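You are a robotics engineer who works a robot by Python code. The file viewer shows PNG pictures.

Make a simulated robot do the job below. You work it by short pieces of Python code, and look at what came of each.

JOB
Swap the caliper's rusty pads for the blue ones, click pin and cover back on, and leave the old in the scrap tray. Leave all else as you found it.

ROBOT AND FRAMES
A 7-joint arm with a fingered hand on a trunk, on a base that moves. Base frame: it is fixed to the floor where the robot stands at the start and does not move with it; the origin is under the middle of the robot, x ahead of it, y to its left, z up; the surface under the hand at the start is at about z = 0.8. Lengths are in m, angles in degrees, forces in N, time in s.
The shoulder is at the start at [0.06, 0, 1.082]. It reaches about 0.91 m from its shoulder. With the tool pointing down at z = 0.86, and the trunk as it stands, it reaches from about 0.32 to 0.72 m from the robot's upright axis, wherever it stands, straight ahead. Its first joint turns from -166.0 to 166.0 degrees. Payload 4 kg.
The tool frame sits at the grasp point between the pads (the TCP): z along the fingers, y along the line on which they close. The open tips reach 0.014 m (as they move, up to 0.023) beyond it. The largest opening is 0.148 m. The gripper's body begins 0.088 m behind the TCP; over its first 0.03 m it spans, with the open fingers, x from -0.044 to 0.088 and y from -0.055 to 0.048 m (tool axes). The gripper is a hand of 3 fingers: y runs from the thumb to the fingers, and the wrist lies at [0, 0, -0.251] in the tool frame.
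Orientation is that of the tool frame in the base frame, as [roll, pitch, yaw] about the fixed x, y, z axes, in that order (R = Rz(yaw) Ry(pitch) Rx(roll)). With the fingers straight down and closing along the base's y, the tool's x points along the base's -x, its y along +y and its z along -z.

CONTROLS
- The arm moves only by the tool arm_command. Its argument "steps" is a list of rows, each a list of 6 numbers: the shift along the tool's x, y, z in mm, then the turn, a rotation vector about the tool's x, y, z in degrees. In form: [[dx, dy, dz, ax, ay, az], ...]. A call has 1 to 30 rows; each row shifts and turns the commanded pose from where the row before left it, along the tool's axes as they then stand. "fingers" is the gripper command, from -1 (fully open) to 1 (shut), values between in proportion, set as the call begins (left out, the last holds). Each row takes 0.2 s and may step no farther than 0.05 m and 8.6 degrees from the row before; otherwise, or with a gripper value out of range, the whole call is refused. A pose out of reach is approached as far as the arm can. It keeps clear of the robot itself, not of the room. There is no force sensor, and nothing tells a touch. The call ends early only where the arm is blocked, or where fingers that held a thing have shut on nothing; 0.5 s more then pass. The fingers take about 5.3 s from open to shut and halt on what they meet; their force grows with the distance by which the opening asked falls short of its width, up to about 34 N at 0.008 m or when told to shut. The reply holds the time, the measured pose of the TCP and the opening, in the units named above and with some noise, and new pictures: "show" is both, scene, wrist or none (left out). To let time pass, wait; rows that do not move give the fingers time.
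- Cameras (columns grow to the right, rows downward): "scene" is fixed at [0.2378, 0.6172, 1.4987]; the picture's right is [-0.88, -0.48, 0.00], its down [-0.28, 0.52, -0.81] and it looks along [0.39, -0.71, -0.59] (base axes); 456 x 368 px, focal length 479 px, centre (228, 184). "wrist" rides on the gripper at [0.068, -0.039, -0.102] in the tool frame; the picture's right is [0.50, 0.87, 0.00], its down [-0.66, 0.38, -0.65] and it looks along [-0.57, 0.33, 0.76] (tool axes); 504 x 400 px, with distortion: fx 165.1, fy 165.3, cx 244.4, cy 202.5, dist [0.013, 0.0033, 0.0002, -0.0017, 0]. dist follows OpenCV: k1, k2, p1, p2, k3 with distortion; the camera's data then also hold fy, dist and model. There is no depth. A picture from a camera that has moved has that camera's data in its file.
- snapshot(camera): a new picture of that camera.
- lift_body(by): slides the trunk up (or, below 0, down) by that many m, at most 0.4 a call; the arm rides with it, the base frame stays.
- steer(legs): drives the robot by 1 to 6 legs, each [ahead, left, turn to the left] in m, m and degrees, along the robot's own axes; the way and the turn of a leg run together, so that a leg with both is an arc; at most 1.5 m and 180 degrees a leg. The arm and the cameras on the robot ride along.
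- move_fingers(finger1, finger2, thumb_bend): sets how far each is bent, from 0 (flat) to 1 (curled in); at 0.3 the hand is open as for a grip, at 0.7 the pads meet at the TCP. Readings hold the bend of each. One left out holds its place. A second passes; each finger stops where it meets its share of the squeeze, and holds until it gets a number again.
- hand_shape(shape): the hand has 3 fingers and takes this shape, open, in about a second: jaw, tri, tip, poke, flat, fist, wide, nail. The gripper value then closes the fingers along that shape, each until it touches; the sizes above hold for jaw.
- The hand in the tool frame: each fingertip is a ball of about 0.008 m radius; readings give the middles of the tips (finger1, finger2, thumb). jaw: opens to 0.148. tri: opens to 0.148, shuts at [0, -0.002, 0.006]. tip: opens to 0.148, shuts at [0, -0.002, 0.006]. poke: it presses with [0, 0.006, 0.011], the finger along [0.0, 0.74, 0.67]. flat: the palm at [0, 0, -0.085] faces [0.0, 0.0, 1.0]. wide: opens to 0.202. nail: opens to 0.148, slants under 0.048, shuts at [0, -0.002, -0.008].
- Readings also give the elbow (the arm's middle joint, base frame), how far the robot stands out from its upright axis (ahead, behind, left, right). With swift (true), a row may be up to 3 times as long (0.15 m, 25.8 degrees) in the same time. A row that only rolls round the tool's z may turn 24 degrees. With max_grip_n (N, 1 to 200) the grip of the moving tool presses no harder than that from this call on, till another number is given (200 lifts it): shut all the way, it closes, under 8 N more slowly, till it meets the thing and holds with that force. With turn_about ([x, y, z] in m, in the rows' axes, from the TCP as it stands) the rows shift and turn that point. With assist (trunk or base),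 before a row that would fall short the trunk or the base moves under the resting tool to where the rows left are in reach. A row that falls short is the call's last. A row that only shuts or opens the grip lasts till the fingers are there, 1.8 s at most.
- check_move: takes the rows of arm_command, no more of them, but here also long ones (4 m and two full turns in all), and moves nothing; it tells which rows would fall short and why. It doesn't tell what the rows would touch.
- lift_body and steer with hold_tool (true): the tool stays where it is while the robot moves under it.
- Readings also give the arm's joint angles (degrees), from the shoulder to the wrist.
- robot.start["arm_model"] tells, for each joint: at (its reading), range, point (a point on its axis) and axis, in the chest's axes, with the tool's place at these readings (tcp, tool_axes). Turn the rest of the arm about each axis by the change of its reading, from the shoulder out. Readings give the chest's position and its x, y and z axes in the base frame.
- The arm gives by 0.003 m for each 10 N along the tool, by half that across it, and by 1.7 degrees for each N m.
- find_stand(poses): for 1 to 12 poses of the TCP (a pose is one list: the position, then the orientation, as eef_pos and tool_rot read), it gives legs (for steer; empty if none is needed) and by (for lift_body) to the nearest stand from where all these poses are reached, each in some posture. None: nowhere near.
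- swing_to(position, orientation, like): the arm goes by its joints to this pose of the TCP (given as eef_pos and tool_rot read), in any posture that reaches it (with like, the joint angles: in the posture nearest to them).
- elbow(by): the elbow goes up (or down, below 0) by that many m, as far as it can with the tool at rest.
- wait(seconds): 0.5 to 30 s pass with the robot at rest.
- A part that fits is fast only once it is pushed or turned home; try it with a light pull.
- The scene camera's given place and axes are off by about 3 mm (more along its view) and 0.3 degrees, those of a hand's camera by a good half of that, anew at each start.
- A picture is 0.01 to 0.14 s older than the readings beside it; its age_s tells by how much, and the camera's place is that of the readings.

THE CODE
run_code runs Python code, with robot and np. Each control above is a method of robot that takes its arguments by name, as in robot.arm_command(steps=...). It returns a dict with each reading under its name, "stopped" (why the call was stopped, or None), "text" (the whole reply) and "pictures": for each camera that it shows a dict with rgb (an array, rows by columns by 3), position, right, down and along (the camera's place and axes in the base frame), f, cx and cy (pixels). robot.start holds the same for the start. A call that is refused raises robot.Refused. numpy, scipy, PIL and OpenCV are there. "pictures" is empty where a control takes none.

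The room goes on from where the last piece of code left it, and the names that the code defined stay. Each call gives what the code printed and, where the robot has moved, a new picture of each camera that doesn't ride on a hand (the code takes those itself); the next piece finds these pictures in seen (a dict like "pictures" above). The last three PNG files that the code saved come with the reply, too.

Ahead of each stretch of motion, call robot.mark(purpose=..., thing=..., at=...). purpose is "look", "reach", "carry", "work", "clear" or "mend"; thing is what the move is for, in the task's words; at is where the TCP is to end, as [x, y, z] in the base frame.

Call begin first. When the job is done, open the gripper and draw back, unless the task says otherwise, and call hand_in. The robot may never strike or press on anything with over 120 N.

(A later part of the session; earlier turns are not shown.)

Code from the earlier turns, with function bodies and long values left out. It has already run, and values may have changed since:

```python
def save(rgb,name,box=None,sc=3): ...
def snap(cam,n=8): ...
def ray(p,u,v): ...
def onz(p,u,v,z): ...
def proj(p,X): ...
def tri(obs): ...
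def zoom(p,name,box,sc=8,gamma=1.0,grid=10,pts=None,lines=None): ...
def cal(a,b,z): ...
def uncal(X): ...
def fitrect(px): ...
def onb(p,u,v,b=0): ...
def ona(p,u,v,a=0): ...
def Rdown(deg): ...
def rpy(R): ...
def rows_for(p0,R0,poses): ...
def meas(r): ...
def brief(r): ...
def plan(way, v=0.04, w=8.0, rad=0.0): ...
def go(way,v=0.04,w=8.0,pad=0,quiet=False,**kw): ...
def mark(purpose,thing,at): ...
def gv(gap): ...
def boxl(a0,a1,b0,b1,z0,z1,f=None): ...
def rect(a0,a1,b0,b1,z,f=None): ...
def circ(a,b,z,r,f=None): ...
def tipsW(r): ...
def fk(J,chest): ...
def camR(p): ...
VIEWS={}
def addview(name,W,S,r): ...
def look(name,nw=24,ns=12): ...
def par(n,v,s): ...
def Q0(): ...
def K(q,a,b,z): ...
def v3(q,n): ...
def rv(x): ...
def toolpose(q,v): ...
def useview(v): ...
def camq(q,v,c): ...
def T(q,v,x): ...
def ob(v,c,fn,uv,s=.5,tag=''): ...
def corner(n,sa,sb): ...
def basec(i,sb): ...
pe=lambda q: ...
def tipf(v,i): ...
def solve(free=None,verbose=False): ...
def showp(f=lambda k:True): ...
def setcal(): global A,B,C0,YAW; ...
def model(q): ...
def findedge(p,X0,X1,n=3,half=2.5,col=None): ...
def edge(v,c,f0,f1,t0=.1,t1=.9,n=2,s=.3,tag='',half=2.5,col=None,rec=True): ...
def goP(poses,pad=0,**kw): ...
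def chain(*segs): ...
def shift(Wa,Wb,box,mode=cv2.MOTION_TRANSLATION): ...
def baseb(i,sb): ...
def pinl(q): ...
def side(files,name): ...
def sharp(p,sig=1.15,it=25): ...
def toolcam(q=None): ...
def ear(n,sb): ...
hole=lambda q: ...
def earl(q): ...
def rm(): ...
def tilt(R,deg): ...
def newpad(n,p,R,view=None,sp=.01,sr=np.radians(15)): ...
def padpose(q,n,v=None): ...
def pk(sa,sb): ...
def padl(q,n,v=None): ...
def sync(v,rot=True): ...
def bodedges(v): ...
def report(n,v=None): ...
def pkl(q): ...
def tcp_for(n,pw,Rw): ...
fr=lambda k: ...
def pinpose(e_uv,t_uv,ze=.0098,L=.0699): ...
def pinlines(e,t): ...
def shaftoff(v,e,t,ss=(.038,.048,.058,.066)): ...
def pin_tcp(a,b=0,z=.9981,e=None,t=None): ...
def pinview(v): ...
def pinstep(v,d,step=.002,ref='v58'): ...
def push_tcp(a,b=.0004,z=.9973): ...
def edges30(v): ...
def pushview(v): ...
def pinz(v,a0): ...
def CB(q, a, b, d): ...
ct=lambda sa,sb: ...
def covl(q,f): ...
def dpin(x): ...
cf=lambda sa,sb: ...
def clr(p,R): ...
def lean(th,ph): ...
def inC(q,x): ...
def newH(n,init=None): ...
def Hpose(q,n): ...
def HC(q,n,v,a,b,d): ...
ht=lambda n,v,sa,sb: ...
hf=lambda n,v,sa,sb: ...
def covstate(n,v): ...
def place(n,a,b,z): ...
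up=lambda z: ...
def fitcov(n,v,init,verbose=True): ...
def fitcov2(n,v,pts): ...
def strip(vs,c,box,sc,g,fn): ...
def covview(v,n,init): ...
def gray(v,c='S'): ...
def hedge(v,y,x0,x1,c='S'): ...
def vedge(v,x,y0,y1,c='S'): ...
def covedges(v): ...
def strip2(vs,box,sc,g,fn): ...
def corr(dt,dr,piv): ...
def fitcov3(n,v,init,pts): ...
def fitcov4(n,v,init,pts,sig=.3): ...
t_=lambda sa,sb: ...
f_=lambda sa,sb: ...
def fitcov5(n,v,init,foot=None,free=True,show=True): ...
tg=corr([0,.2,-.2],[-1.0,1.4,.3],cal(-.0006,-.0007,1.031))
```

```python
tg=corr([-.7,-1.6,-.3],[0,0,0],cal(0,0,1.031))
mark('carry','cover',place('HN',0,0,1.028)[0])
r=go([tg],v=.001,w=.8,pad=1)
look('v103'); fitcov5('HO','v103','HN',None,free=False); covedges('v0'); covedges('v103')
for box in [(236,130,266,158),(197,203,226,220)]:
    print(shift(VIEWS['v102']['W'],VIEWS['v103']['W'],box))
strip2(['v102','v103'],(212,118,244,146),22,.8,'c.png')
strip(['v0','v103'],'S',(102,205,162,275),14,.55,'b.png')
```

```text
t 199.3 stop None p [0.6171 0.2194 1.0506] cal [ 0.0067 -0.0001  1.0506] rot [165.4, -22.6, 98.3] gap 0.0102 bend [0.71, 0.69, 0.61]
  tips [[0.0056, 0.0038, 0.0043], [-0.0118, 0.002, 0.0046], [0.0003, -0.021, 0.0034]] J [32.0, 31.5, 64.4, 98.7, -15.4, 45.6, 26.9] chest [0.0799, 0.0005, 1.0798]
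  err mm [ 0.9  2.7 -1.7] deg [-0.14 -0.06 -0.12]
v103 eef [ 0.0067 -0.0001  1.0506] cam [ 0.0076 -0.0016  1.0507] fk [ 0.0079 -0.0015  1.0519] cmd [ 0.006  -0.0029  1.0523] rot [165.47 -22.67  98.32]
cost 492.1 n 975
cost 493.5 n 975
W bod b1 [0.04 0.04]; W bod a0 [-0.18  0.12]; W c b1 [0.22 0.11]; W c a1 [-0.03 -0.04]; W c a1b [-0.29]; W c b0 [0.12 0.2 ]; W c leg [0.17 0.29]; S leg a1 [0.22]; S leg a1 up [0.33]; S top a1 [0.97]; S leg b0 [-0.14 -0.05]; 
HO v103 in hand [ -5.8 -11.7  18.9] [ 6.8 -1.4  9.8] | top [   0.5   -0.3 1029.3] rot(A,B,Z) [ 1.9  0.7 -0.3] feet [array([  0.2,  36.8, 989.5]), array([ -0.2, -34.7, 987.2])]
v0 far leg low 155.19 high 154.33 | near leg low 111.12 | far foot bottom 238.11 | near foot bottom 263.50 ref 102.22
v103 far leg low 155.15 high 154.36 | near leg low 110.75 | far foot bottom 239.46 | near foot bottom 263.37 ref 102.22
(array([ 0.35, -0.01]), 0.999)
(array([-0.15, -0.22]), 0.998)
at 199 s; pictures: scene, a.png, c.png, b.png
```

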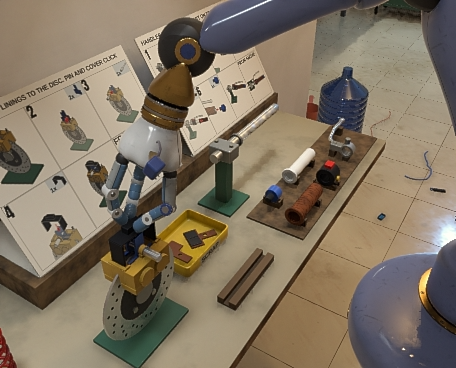

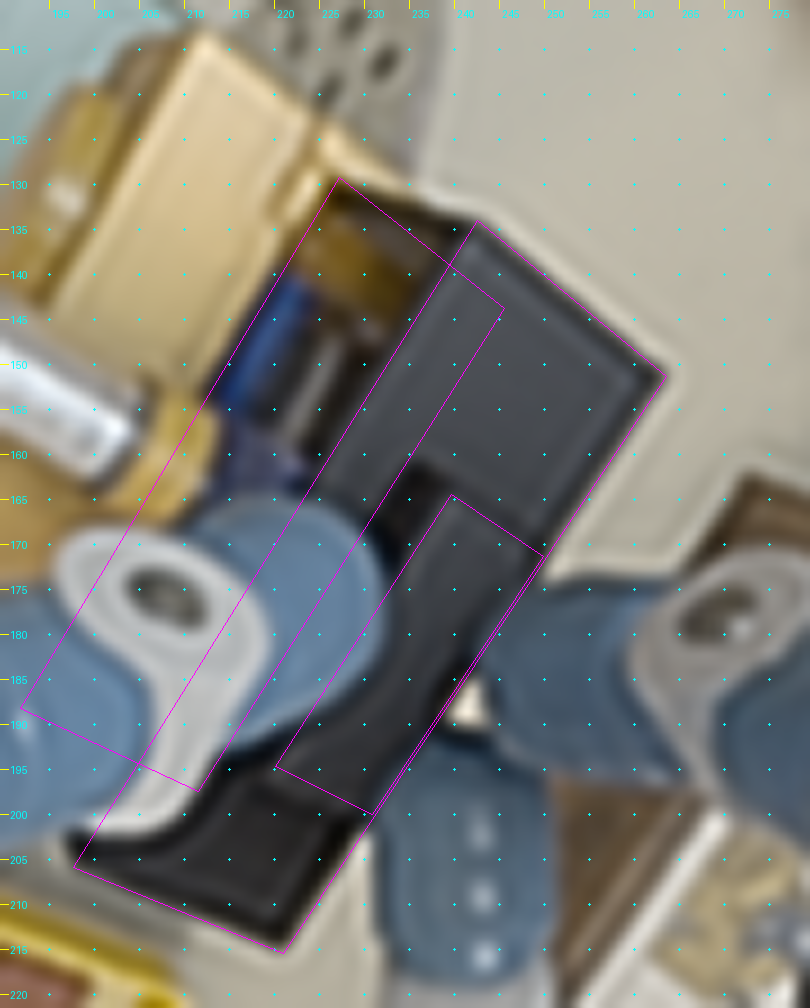

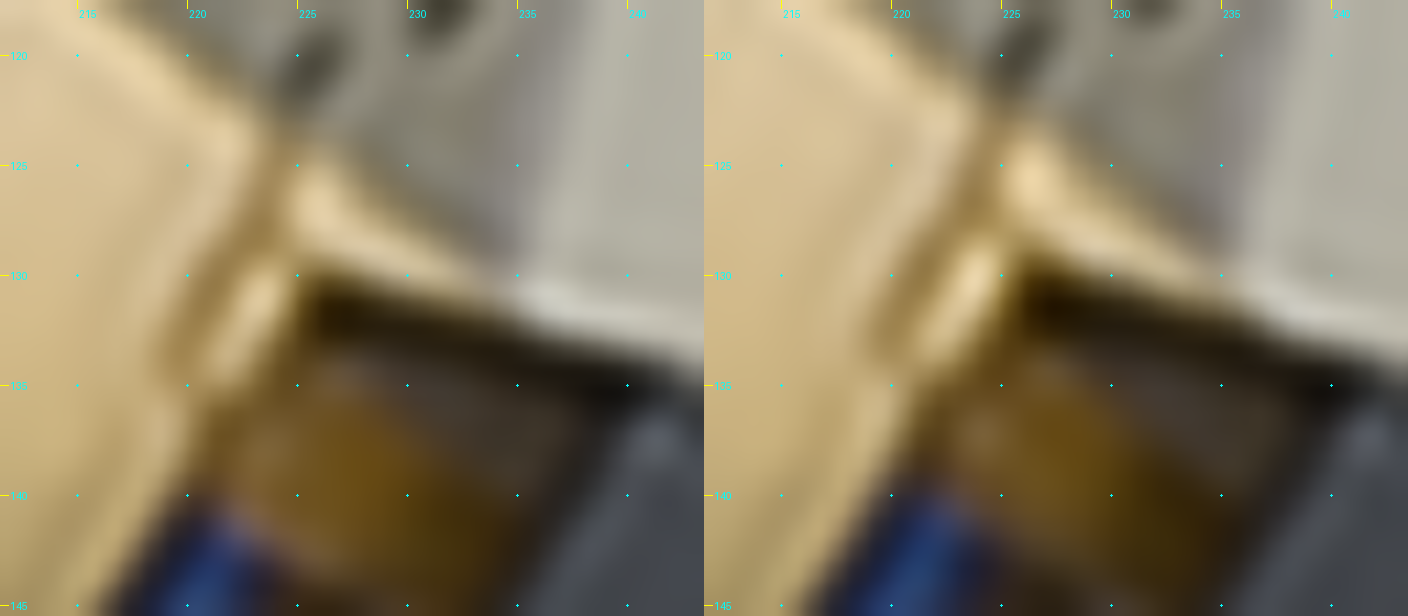

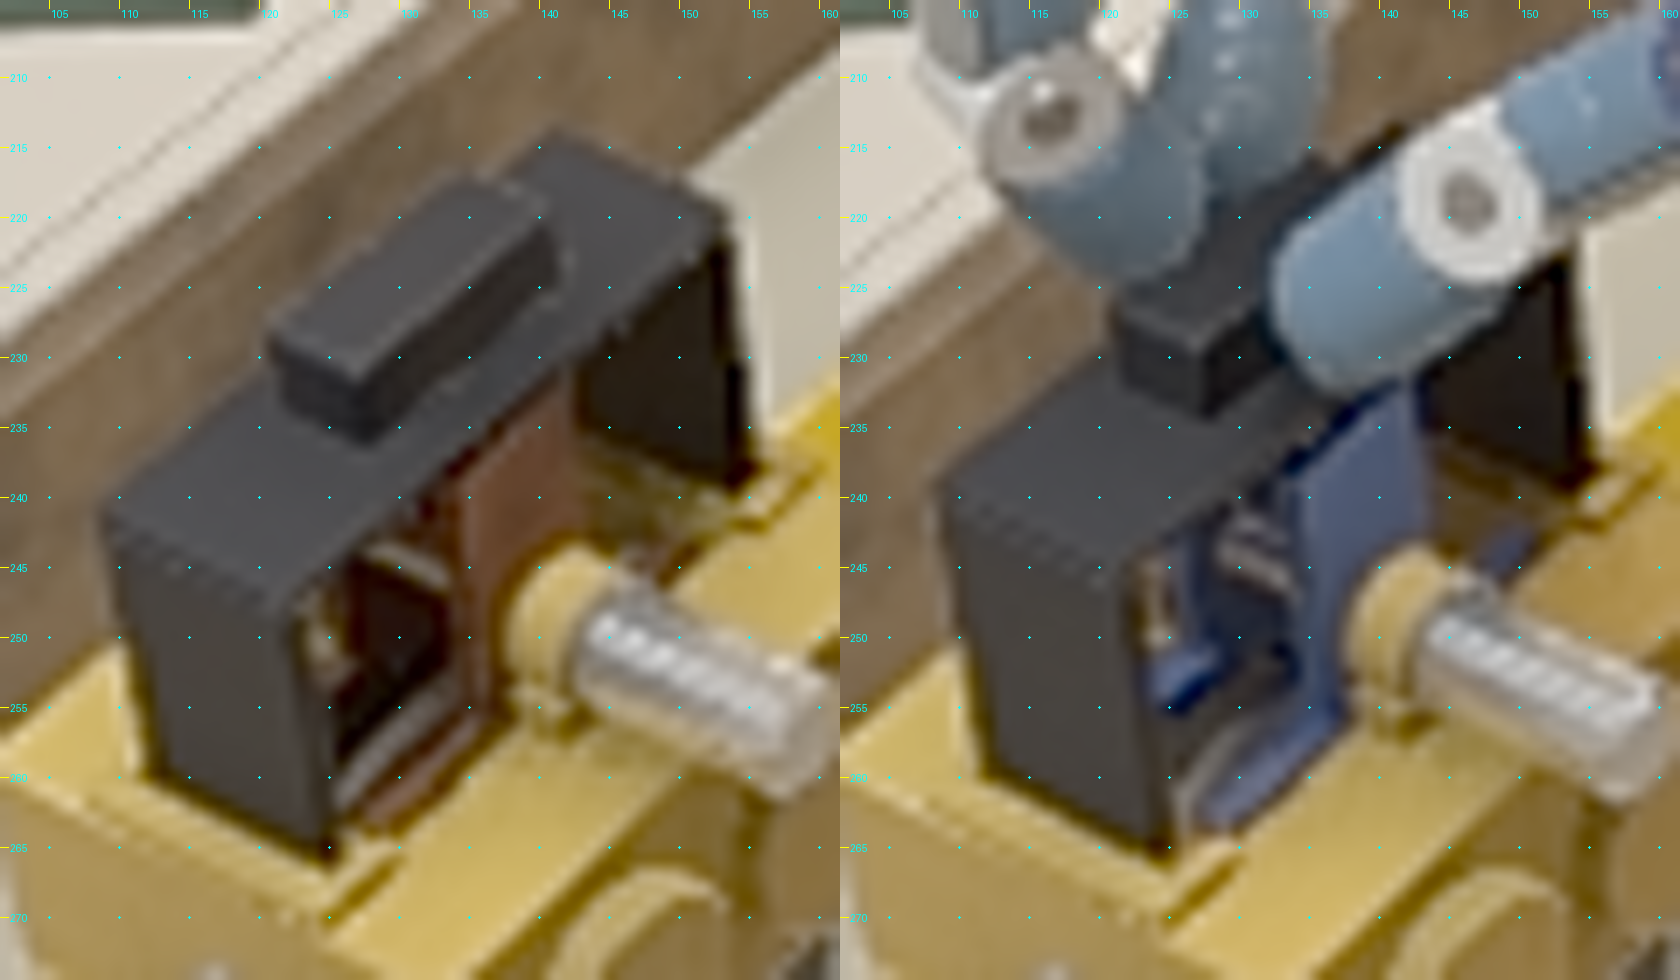

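```python
tg=corr([-.4,-1.3,0],[-1.2,0,.3],cal(0,0,1.040))
mark('carry','cover',place('HN',0,0,1.028)[0])
r=go([tg],v=.001,w=.8,pad=1)
look('v104'); fitcov5('HP','v104','HO',None,free=False); covedges('v0'); covedges('v104')
for box in [(236,130,266,158),(197,203,226,220)]:
    print(shift(VIEWS['v103']['W'],VIEWS['v104']['W'],box))
strip2(['v103','v104'],(212,118,244,146),22,.8,'c.png')
strip(['v0','v104'],'S',(102,205,162,275),14,.55,'b.png')
```

```text
t 200.2 stop None p [0.6165 0.2175 1.0511] cal [ 0.0062 -0.0021  1.0511] rot [166.0, -21.7, 98.5] gap 0.0103 bend [0.71, 0.69, 0.61]
  tips [[0.006, 0.003, 0.0033], [-0.0118, 0.002, 0.0046], [0.0009, -0.0205, 0.0046]] J [31.3, 31.5, 64.0, 98.1, -15.9, 46.9, 26.8] chest [0.0801, 0.0009, 1.0798]
  err mm [ 0.7  1.8 -1.3] deg [0.09 0.28 0.01]
v104 eef [ 0.0062 -0.0021  1.0511] cam [ 0.0066 -0.0026  1.05  ] fk [ 0.0068 -0.0026  1.0515] cmd [ 0.0056 -0.0039  1.0524] rot [166.02 -21.74  98.58]
cost 499.4 n 993
cost 499.9 n 993
W bod b1 [0.15 0.05]; W bod a0 [-0.12  0.18]; W c b1 [0.21 0.1 ]; W c a1 [-0.05 -0.07]; W c a1b [-0.26]; W c b0 [0.01 0.14]; W c leg [0.24 0.15]; S leg a1 [0.12]; S leg a1 up [0.17]; S top a1 [0.62]; S leg b0 [-0.2   0.03]; 
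HP v104 in hand [ -5.5 -11.6  19. ] [ 5.3 -0.5  9.4] | top [  -0.4   -1.8 1029.1] rot(A,B,Z) [ 1.8 -0.5  0.1] feet [array([ -0.1,  35.3, 989.3]), array([  0. , -36.2, 987. ])]
v0 far leg low 155.19 high 154.33 | near leg low 111.12 | far foot bottom 238.11 | near foot bottom 263.50 ref 102.22
v104 far leg low 155.85 high 155.22 | near leg low 111.74 | far foot bottom 238.36 | near foot bottom 263.29 ref 102.22
(array([ 0.76, -0.2 ]), 0.998)
(array([ 0.36, -0.32]), 0.985)
at 200 s; pictures: scene, a.png, c.png, b.png
```

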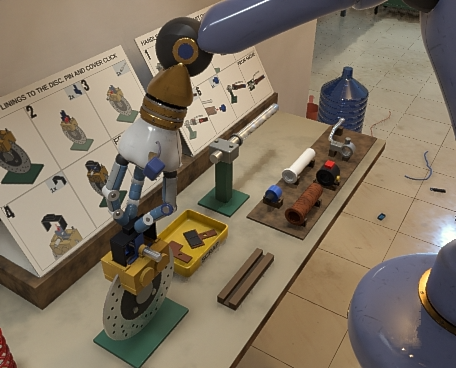

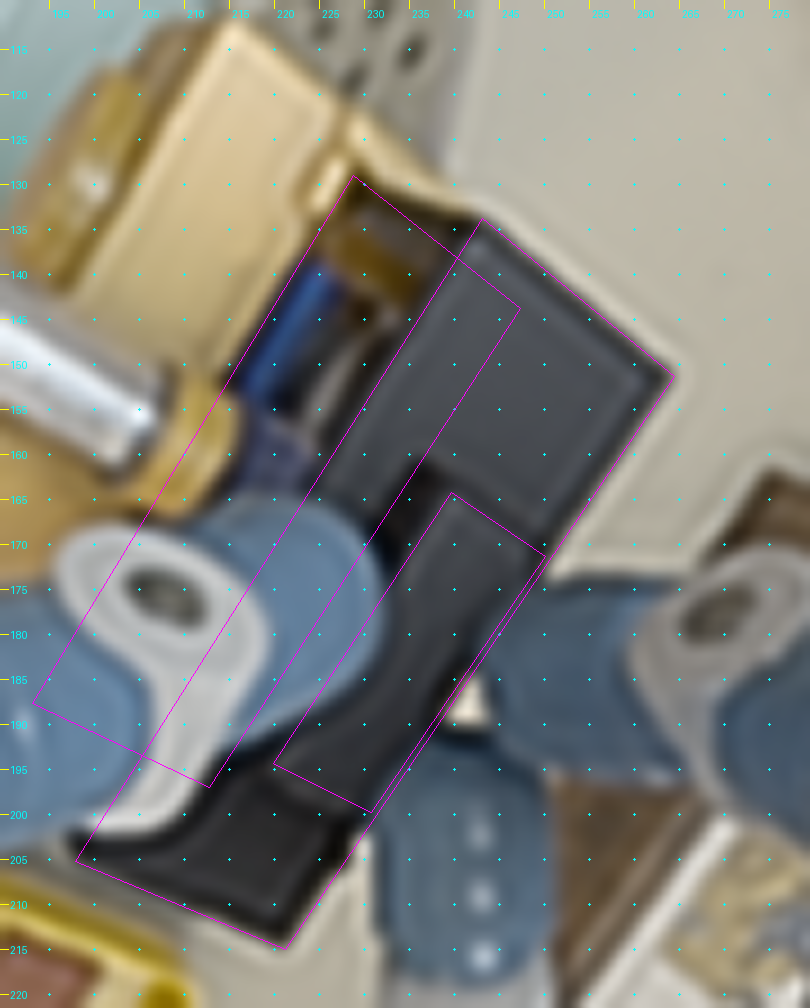

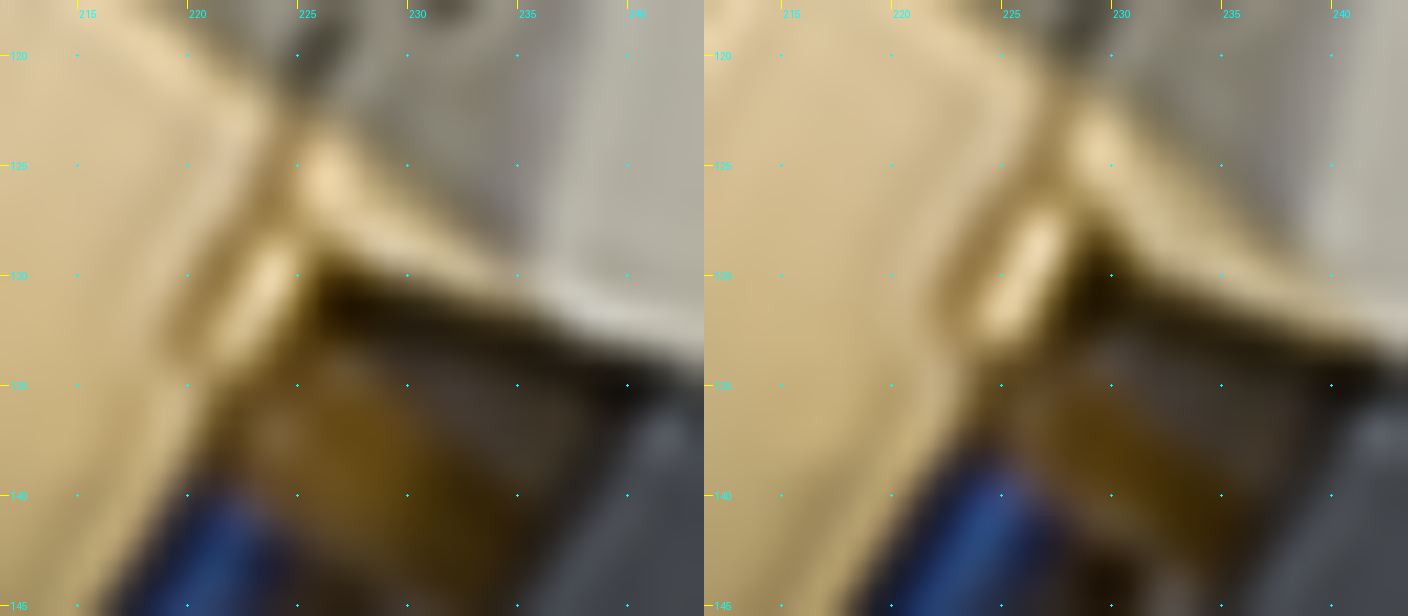

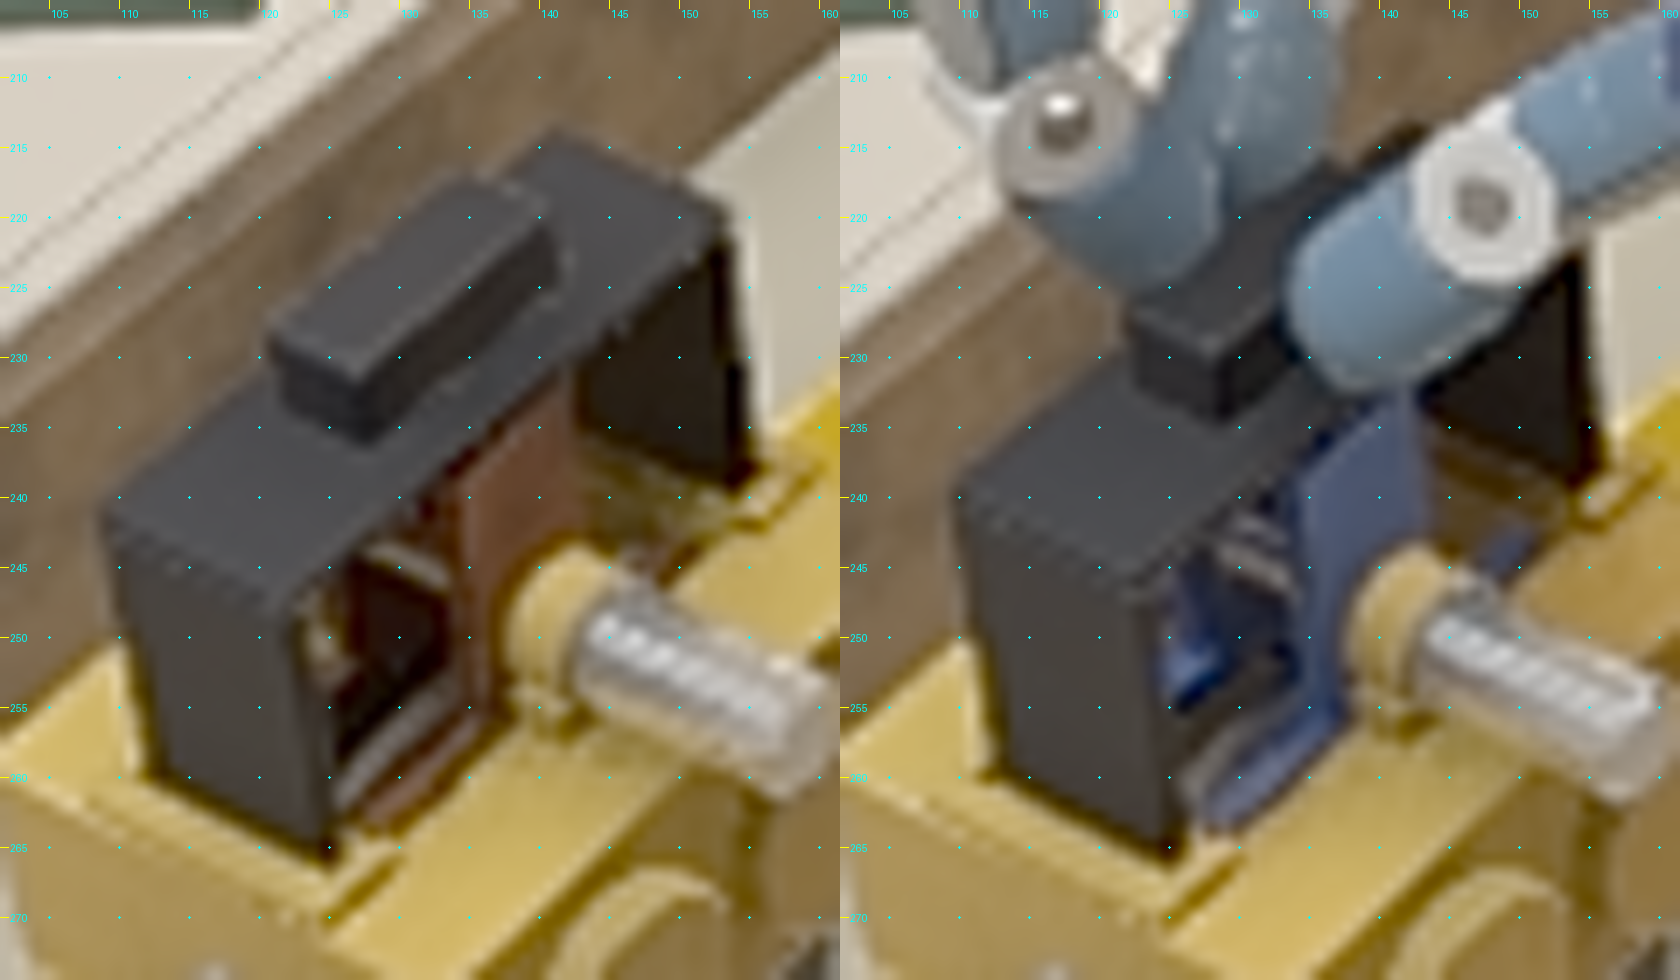

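```python
tg=corr([0,-.7,-1.2],[-1.5,0,0],cal(0,-.036,.987))
mark('work','cover',tg[0])
r=go([tg],v=.001,w=.8,pad=1)
look('v105'); fitcov5('HQ','v105','HP',None,free=False); covedges('v0'); covedges('v105')
for box in [(236,130,266,158),(197,203,226,220)]:
    print(shift(VIEWS['v104']['W'],VIEWS['v105']['W'],box))
strip2(['v104','v105'],(212,118,244,146),22,.8,'c.png')
strip(['v0','v105'],'S',(102,205,162,275),14,.55,'b.png')
```

```text
t 201.3 stop None p [0.6161 0.2191 1.0503] cal [ 0.0057 -0.0005  1.0503] rot [166.4, -20.1, 98.4] gap 0.0103 bend [0.71, 0.69, 0.61]
  tips [[0.006, 0.003, 0.0033], [-0.0118, 0.002, 0.0046], [0.0009, -0.0205, 0.0046]] J [29.2, 31.0, 62.6, 97.4, -17.0, 48.0, 28.1] chest [0.0801, 0.0006, 1.0798]
  err mm [ 0.2  2.4 -0. ] deg [-0.05  0.33  0.04]
v105 eef [ 0.0057 -0.0005  1.0503] cam [ 0.0059 -0.0007  1.0509] fk [ 0.006  -0.0007  1.0506] cmd [ 0.0056 -0.0029  1.0503] rot [166.41 -20.1   98.4 ]
cost 509.3 n 1011
cost 508.9 n 1011
W bod b1 [0.17 0.07]; W bod a0 [-0.16  0.14]; W c b1 [0.3 0.1]; W c a1 [-0.01 -0.1 ]; W c a1b [-0.33]; W c b0 [-0.19  0.24]; W c leg [0.32 0.11]; S leg a1 [0.16]; S leg a1 up [0.08]; S top a1 [0.45]; S leg b0 [-0.11 -0.07]; 
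HQ v105 in hand [ -5.4 -11.7  18.5] [ 4.3 -0.3  8.7] | top [  -1.1   -0.7 1029.5] rot(A,B,Z) [ 0.4 -1.6  0.4] feet [array([ -0.2,  35.4, 988.8]), array([  0.3, -36.2, 988.3])]
v0 far leg low 155.19 high 154.33 | near leg low 111.12 | far foot bottom 238.11 | near foot bottom 263.50 ref 102.22
v105 far leg low 155.66 high 155.17 | near leg low 111.67 | far foot bottom 238.57 | near foot bottom 263.48 ref 102.24
(array([0.05, 0.06]), 1.0)
(array([ 0.38, -0.13]), 0.978)
at 201 s; pictures: scene, a.png, c.png, b.png
```

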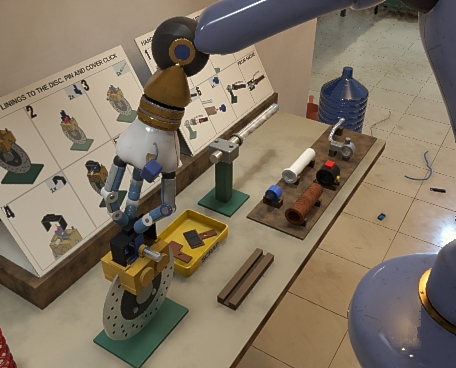

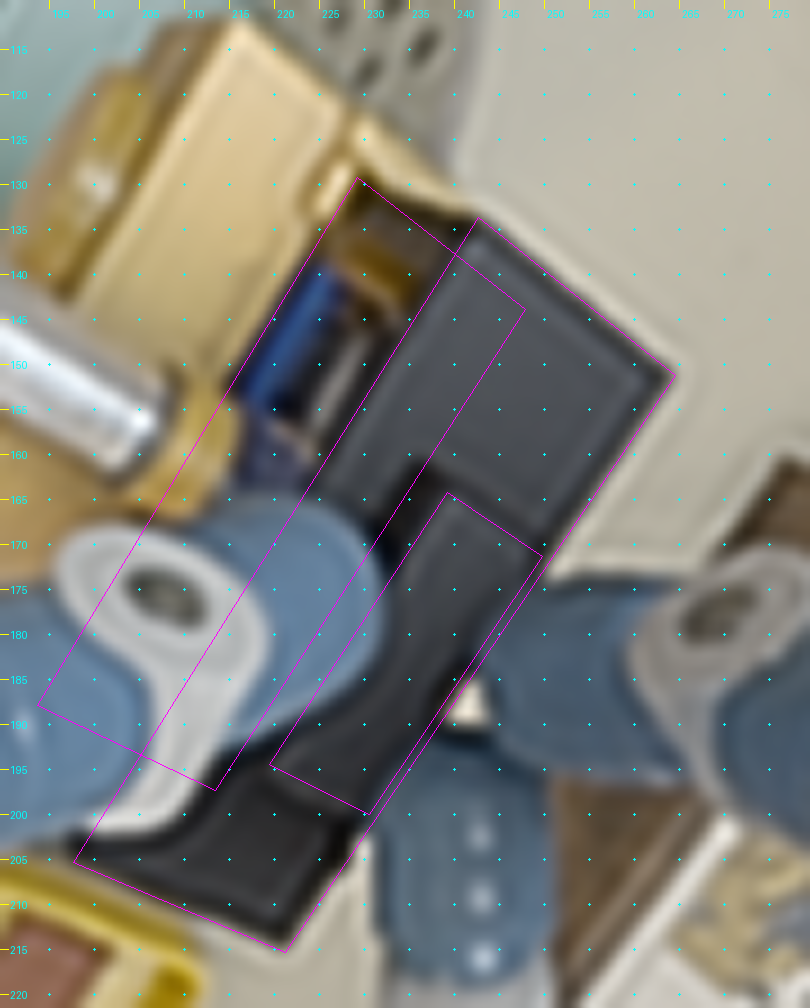

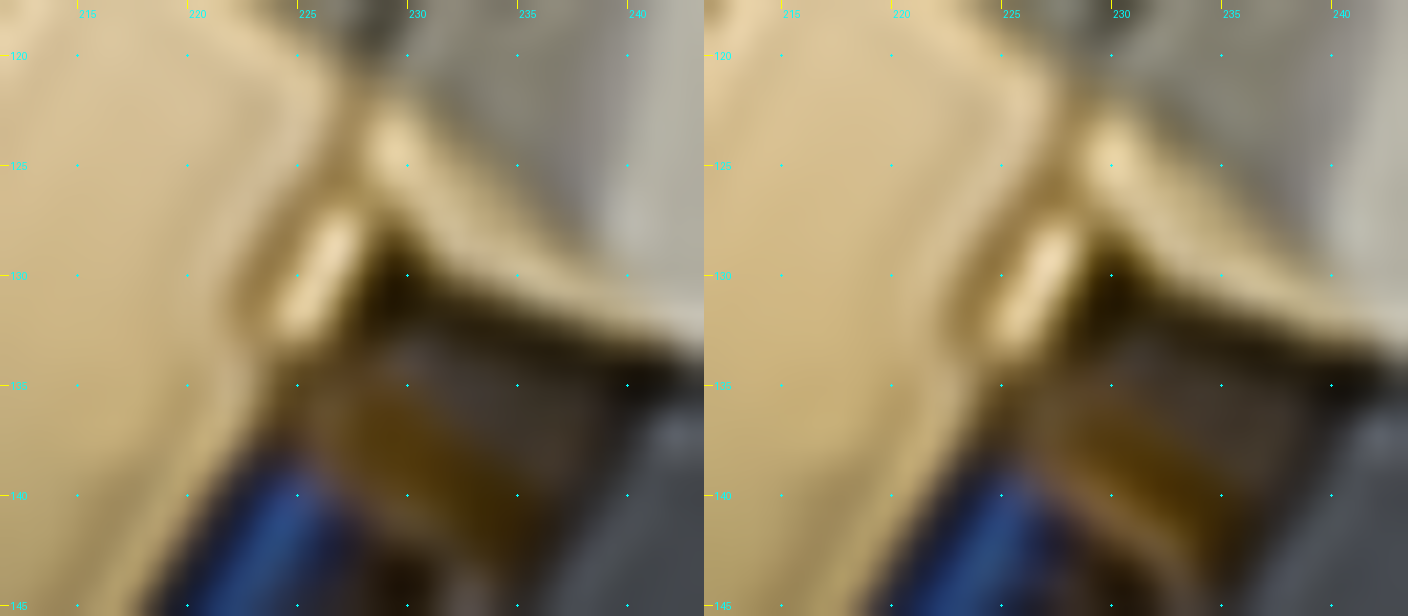

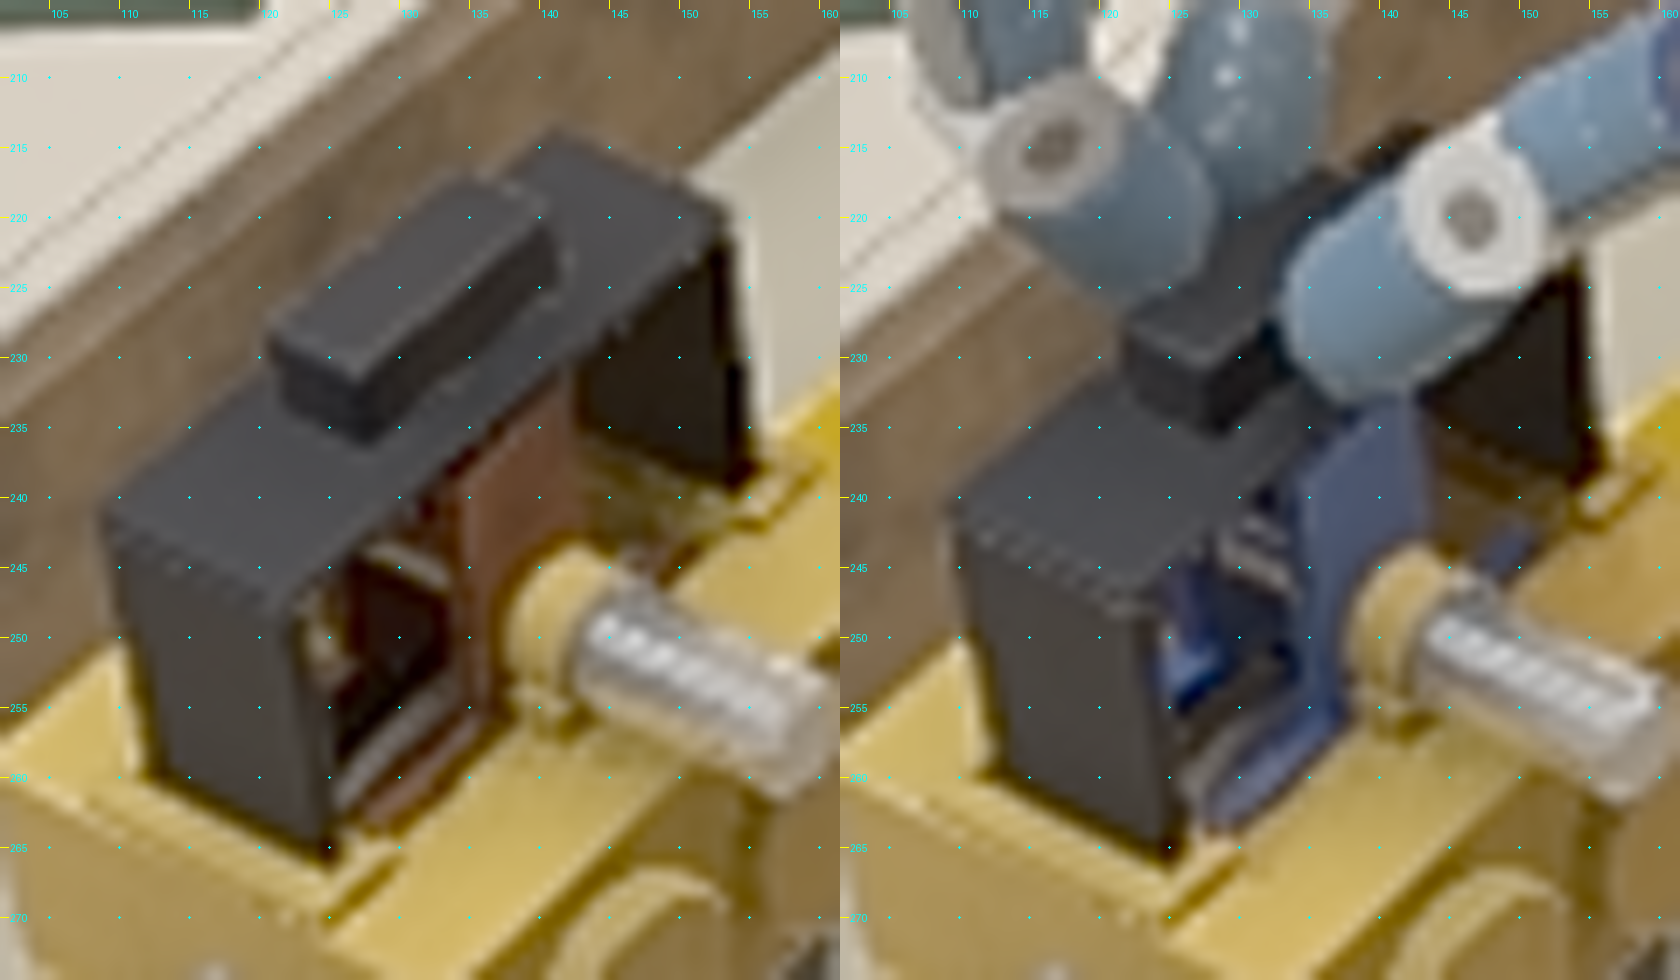

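```python
tg=corr([1.3,0,-3.5],[0,0,0],cal(0,0,.987))
mark('work','cover',tg[0])
r=go([tg],v=.0015,w=.8,pad=1)
look('v106'); fitcov5('HR','v106','HQ',None,free=False); covedges('v0'); covedges('v106')
strip(['v0','v106'],'S',(102,205,162,275),14,.55,'b.png')
```

```text
t 202.8 stop None p [0.6173 0.2185 1.0486] cal [ 0.0069 -0.001   1.0486] rot [166.3, -20.1, 98.3] gap 0.0103 bend [0.71, 0.69, 0.62]
  tips [[0.0065, 0.005, 0.0053], [-0.0056, 0.0068, 0.0078], [-0.0003, -0.02, 0.004]] J [29.0, 31.1, 62.2, 97.6, -17.1, 47.6, 28.3] chest [0.0778, -0.0002, 1.0806]
  err mm [0.2 1.9 1.8] deg [-0.04  0.24 -0.09]
v106 eef [ 0.0069 -0.001   1.0486] cam [ 0.0065 -0.0015  1.048 ] fk [ 0.0068 -0.0014  1.0478] cmd [ 0.0069 -0.0029  1.0468] rot [166.29 -20.15  98.27]
cost 516.6 n 1029
cost 516.5 n 1029
W bod b1 [0.1 0.1]; W bod a0 [0.01 0.31]; W c b1 [0.28 0.12]; W c a1 [ 0.03 -0.06]; W c a1b [-0.33]; W c b0 [-0.16  0.27]; W c leg [0.24 0.19]; S leg a1 [0.13]; S leg a1 up [0.19]; S top a1 [0.4]; S leg b0 [-0.18 -0.01]; 
HR v106 in hand [ -4.8 -10.   18.3] [ 6.3 -0.   9.3] | top [   0.6   -0.6 1027.8] rot(A,B,Z) [0.6 0.4 0.4] feet [array([  0.1,  35.7, 987.2]), array([  0.6, -35.9, 986.5])]
v0 far leg low 155.19 high 154.33 | near leg low 111.12 | far foot bottom 238.11 | near foot bottom 263.50 ref 102.22
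v106 far leg low 155.19 high 154.30 | near leg low 111.13 | far foot bottom 238.59 | near foot bottom 263.51 ref 102.22
at 203 s; pictures: scene, a.png, b.png
```

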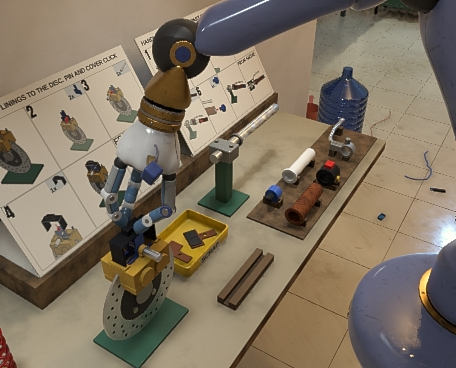

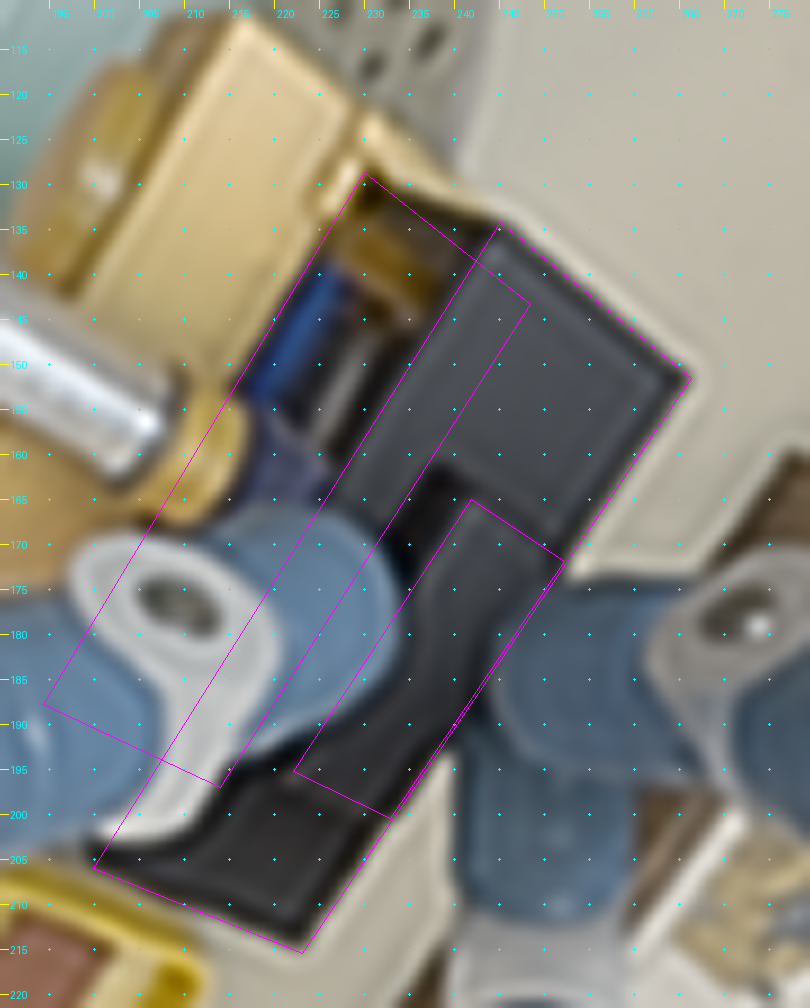

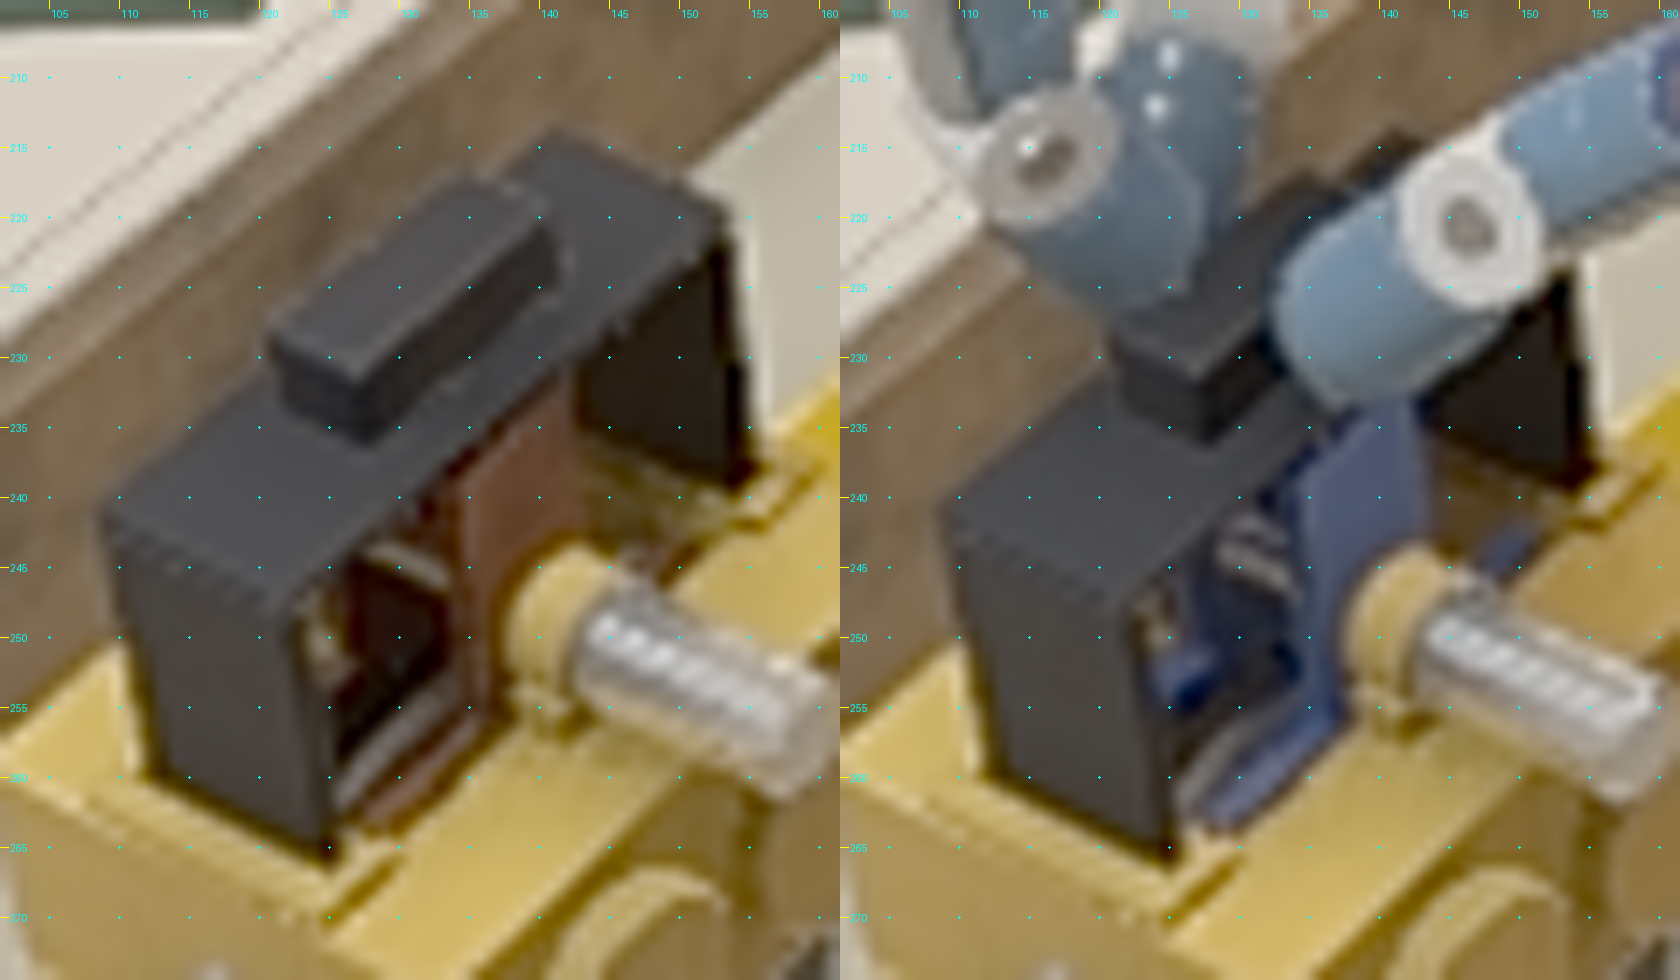

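```python
tg=corr([0,0,3.3],[0,0,0],cal(0,0,.987))
mark('work','cover',tg[0])
r=go([tg],v=.0015,w=.8,pad=1)
look('v107'); fitcov5('HS','v107','HR',None,free=False,show=False); covedges('v0'); covedges('v107')
print(uncal(toolpose(Q0(),'v106')[0]),uncal(toolpose(Q0(),'v107')[0]))
strip(['v0','v107'],'S',(102,205,162,275),14,.55,'b.png')
```

```text
t 204.1 stop None p [0.6163 0.2192 1.0489] cal [ 0.0059 -0.0004  1.0489] rot [166.3, -19.8, 98.2] gap 0.0104 bend [0.71, 0.69, 0.62]
  tips [[0.0065, 0.005, 0.0053], [-0.0069, 0.0063, 0.0074], [-0.0003, -0.02, 0.004]] J [29.0, 30.9, 62.3, 97.5, -17.0, 47.8, 28.2] chest [0.08, 0.0005, 1.0811]
  err mm [-0.8  2.6 -1.2] deg [-0.34  0.19 -0.19]
v107 eef [ 0.0059 -0.0004  1.0489] cam [ 0.0068 -0.0021  1.0496] fk [ 0.0063 -0.0009  1.0497] cmd [ 0.0069 -0.0029  1.0501] rot [166.33 -19.84  98.26]
cost 523.1 n 1047
cost 521.5 n 1047

HS v107 in hand [ -5.  -10.2  18.9] [6.1 0.2 9.2] | top [   0.4   -0.5 1028.2] rot(A,B,Z) [0.5 0.2 0.4] feet [array([  0. ,  35.7, 987.5]), array([  0.6, -35.9, 986.8])]
v0 far leg low 155.19 high 154.33 | near leg low 111.12 | far foot bottom 238.11 | near foot bottom 263.50 ref 102.22
v107 far leg low 155.19 high 154.35 | near leg low 111.13 | far foot bottom 238.18 | near foot bottom 263.50 ref 102.24
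[ 0.0064 -0.0019  1.0484] [ 0.0063 -0.0017  1.0494]
at 204 s; pictures: scene, a.png, b.png
```

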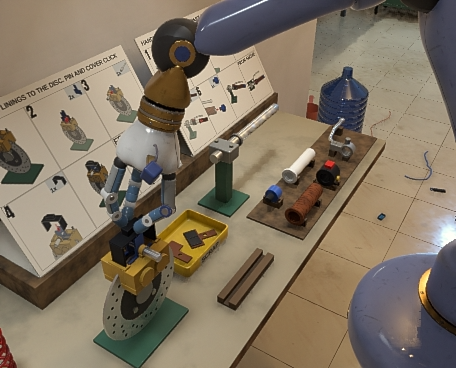

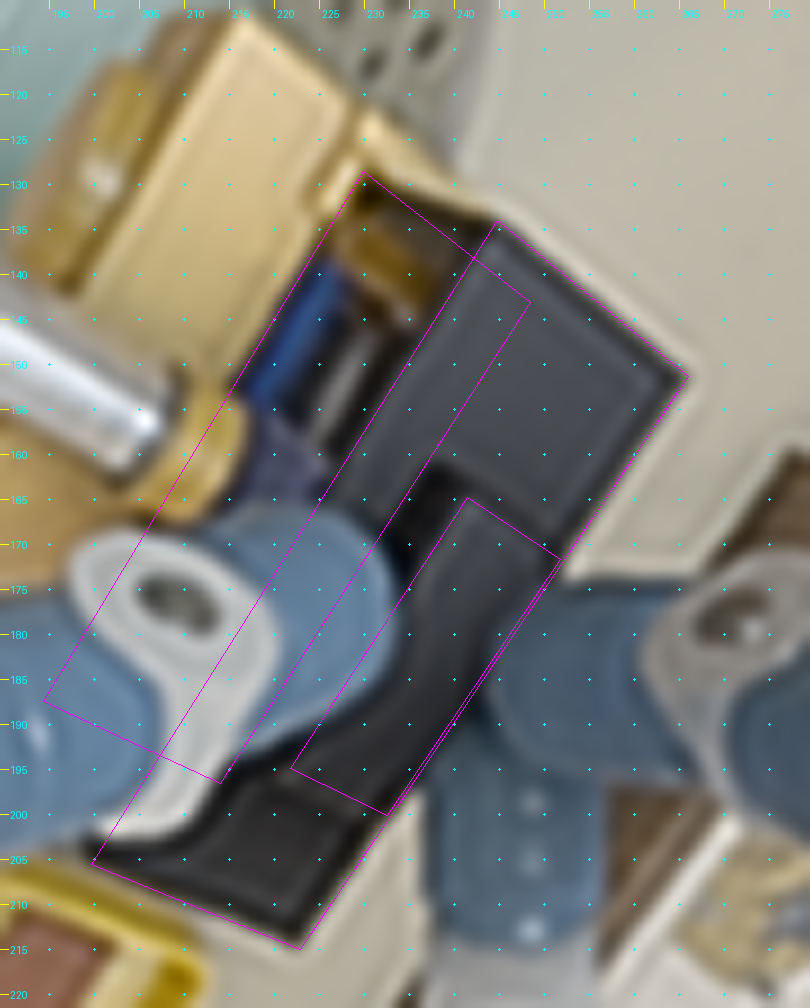

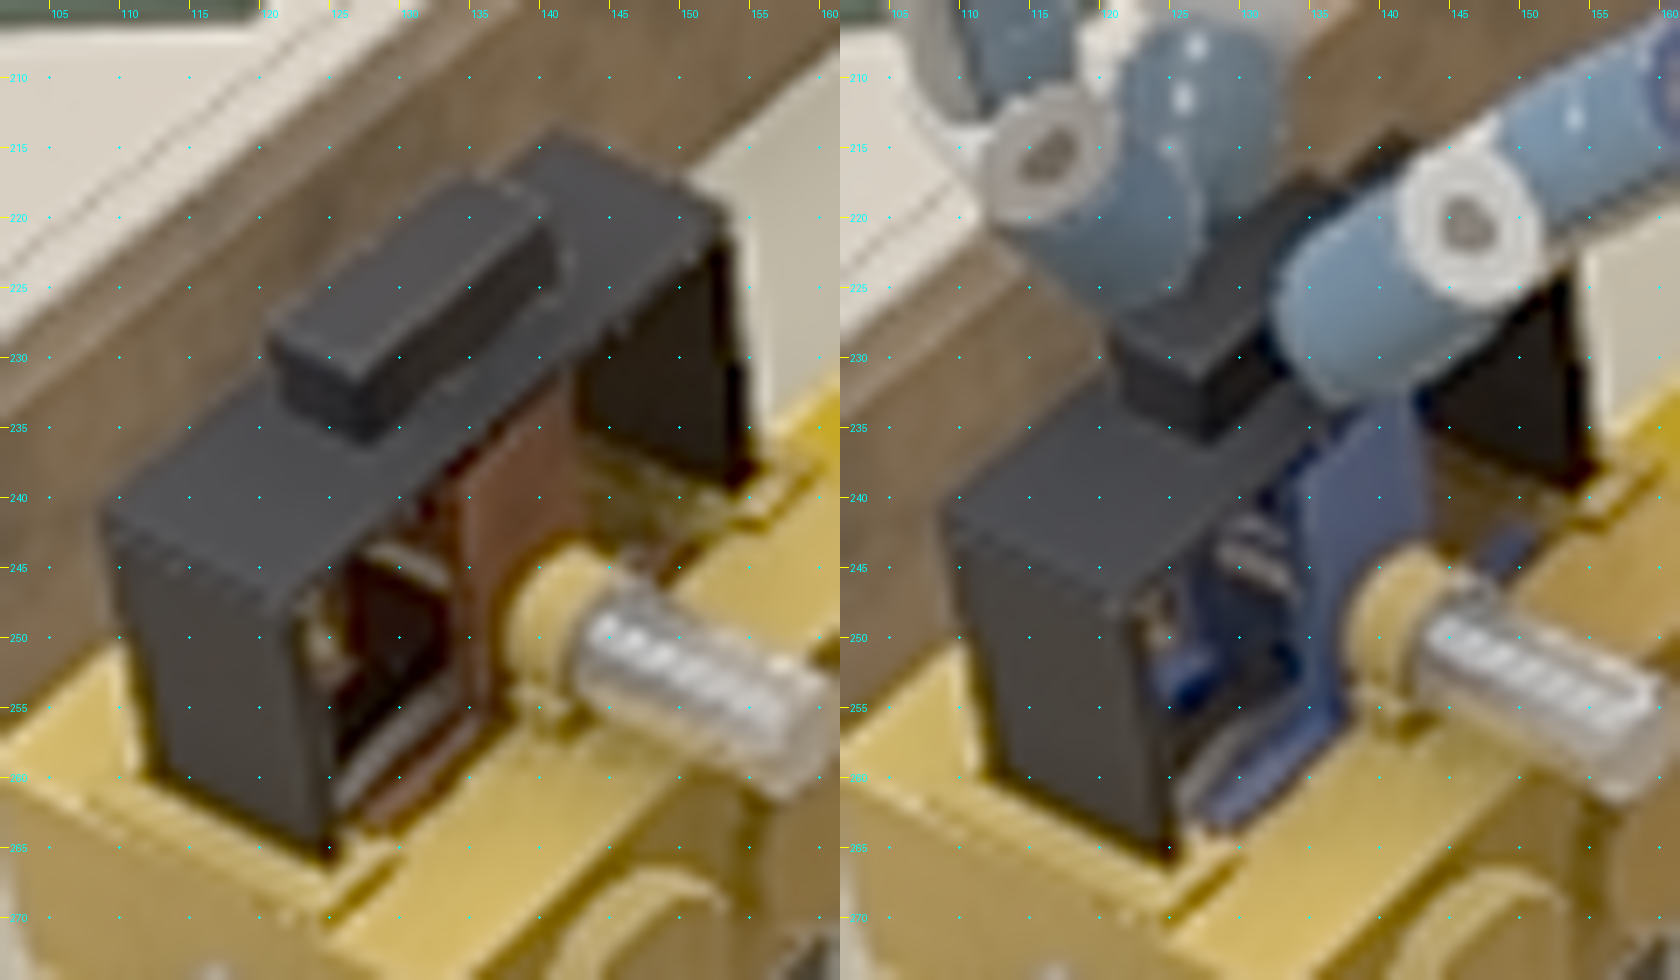

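```python
tg=corr([0,0,1.1],[0,0,0],cal(0,0,.987))
mark('work','cover',tg[0])
r=go([tg],v=.0008,w=.8,pad=1)
look('v108'); fitcov5('HT','v108','HS',None,free=False,show=False); covedges('v0'); covedges('v108')
print(uncal(toolpose(Q0(),'v107')[0]),uncal(toolpose(Q0(),'v108')[0]))
strip(['v0','v108'],'S',(102,205,162,275),14,.55,'b.png')
```

```text
t 204.9 stop None p [0.6175 0.2192 1.0503] cal [ 0.0071 -0.0003  1.0503] rot [166.3, -19.8, 98.2] gap 0.0107 bend [0.71, 0.69, 0.62]
  tips [[0.005, 0.0037, 0.0051], [-0.0076, 0.0059, 0.0066], [0.0003, -0.0211, 0.005]] J [29.0, 31.0, 62.3, 97.3, -17.0, 48.0, 28.1] chest [0.08, 0.0007, 1.0811]
  err mm [ 0.4  2.6 -0.9] deg [-0.34  0.19 -0.19]
v108 eef [ 0.0071 -0.0003  1.0503] cam [ 0.0075 -0.0014  1.0502] fk [ 0.0069 -0.0012  1.05  ] cmd [ 0.0069 -0.0029  1.0512] rot [166.33 -19.92  98.29]
cost 535.5 n 1065
cost 533.8 n 1065

HT v108 in hand [ -5.  -10.9  19.6] [6.5 0.4 9.4] | top [   0.5   -0.5 1028.3] rot(A,B,Z) [0.7 0.6 0.5] feet [array([ -0.2,  35.8, 987.7]), array([  0.4, -35.8, 986.8])]
v0 far leg low 155.19 high 154.33 | near leg low 111.12 | far foot bottom 238.11 | near foot bottom 263.50 ref 102.22
v108 far leg low 155.19 high 154.32 | near leg low 111.13 | far foot bottom 238.19 | near foot bottom 263.50 ref 102.22
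[ 0.0063 -0.0017  1.0494] [ 0.0069 -0.0019  1.0503]
at 205 s; pictures: scene, a.png, b.png
```

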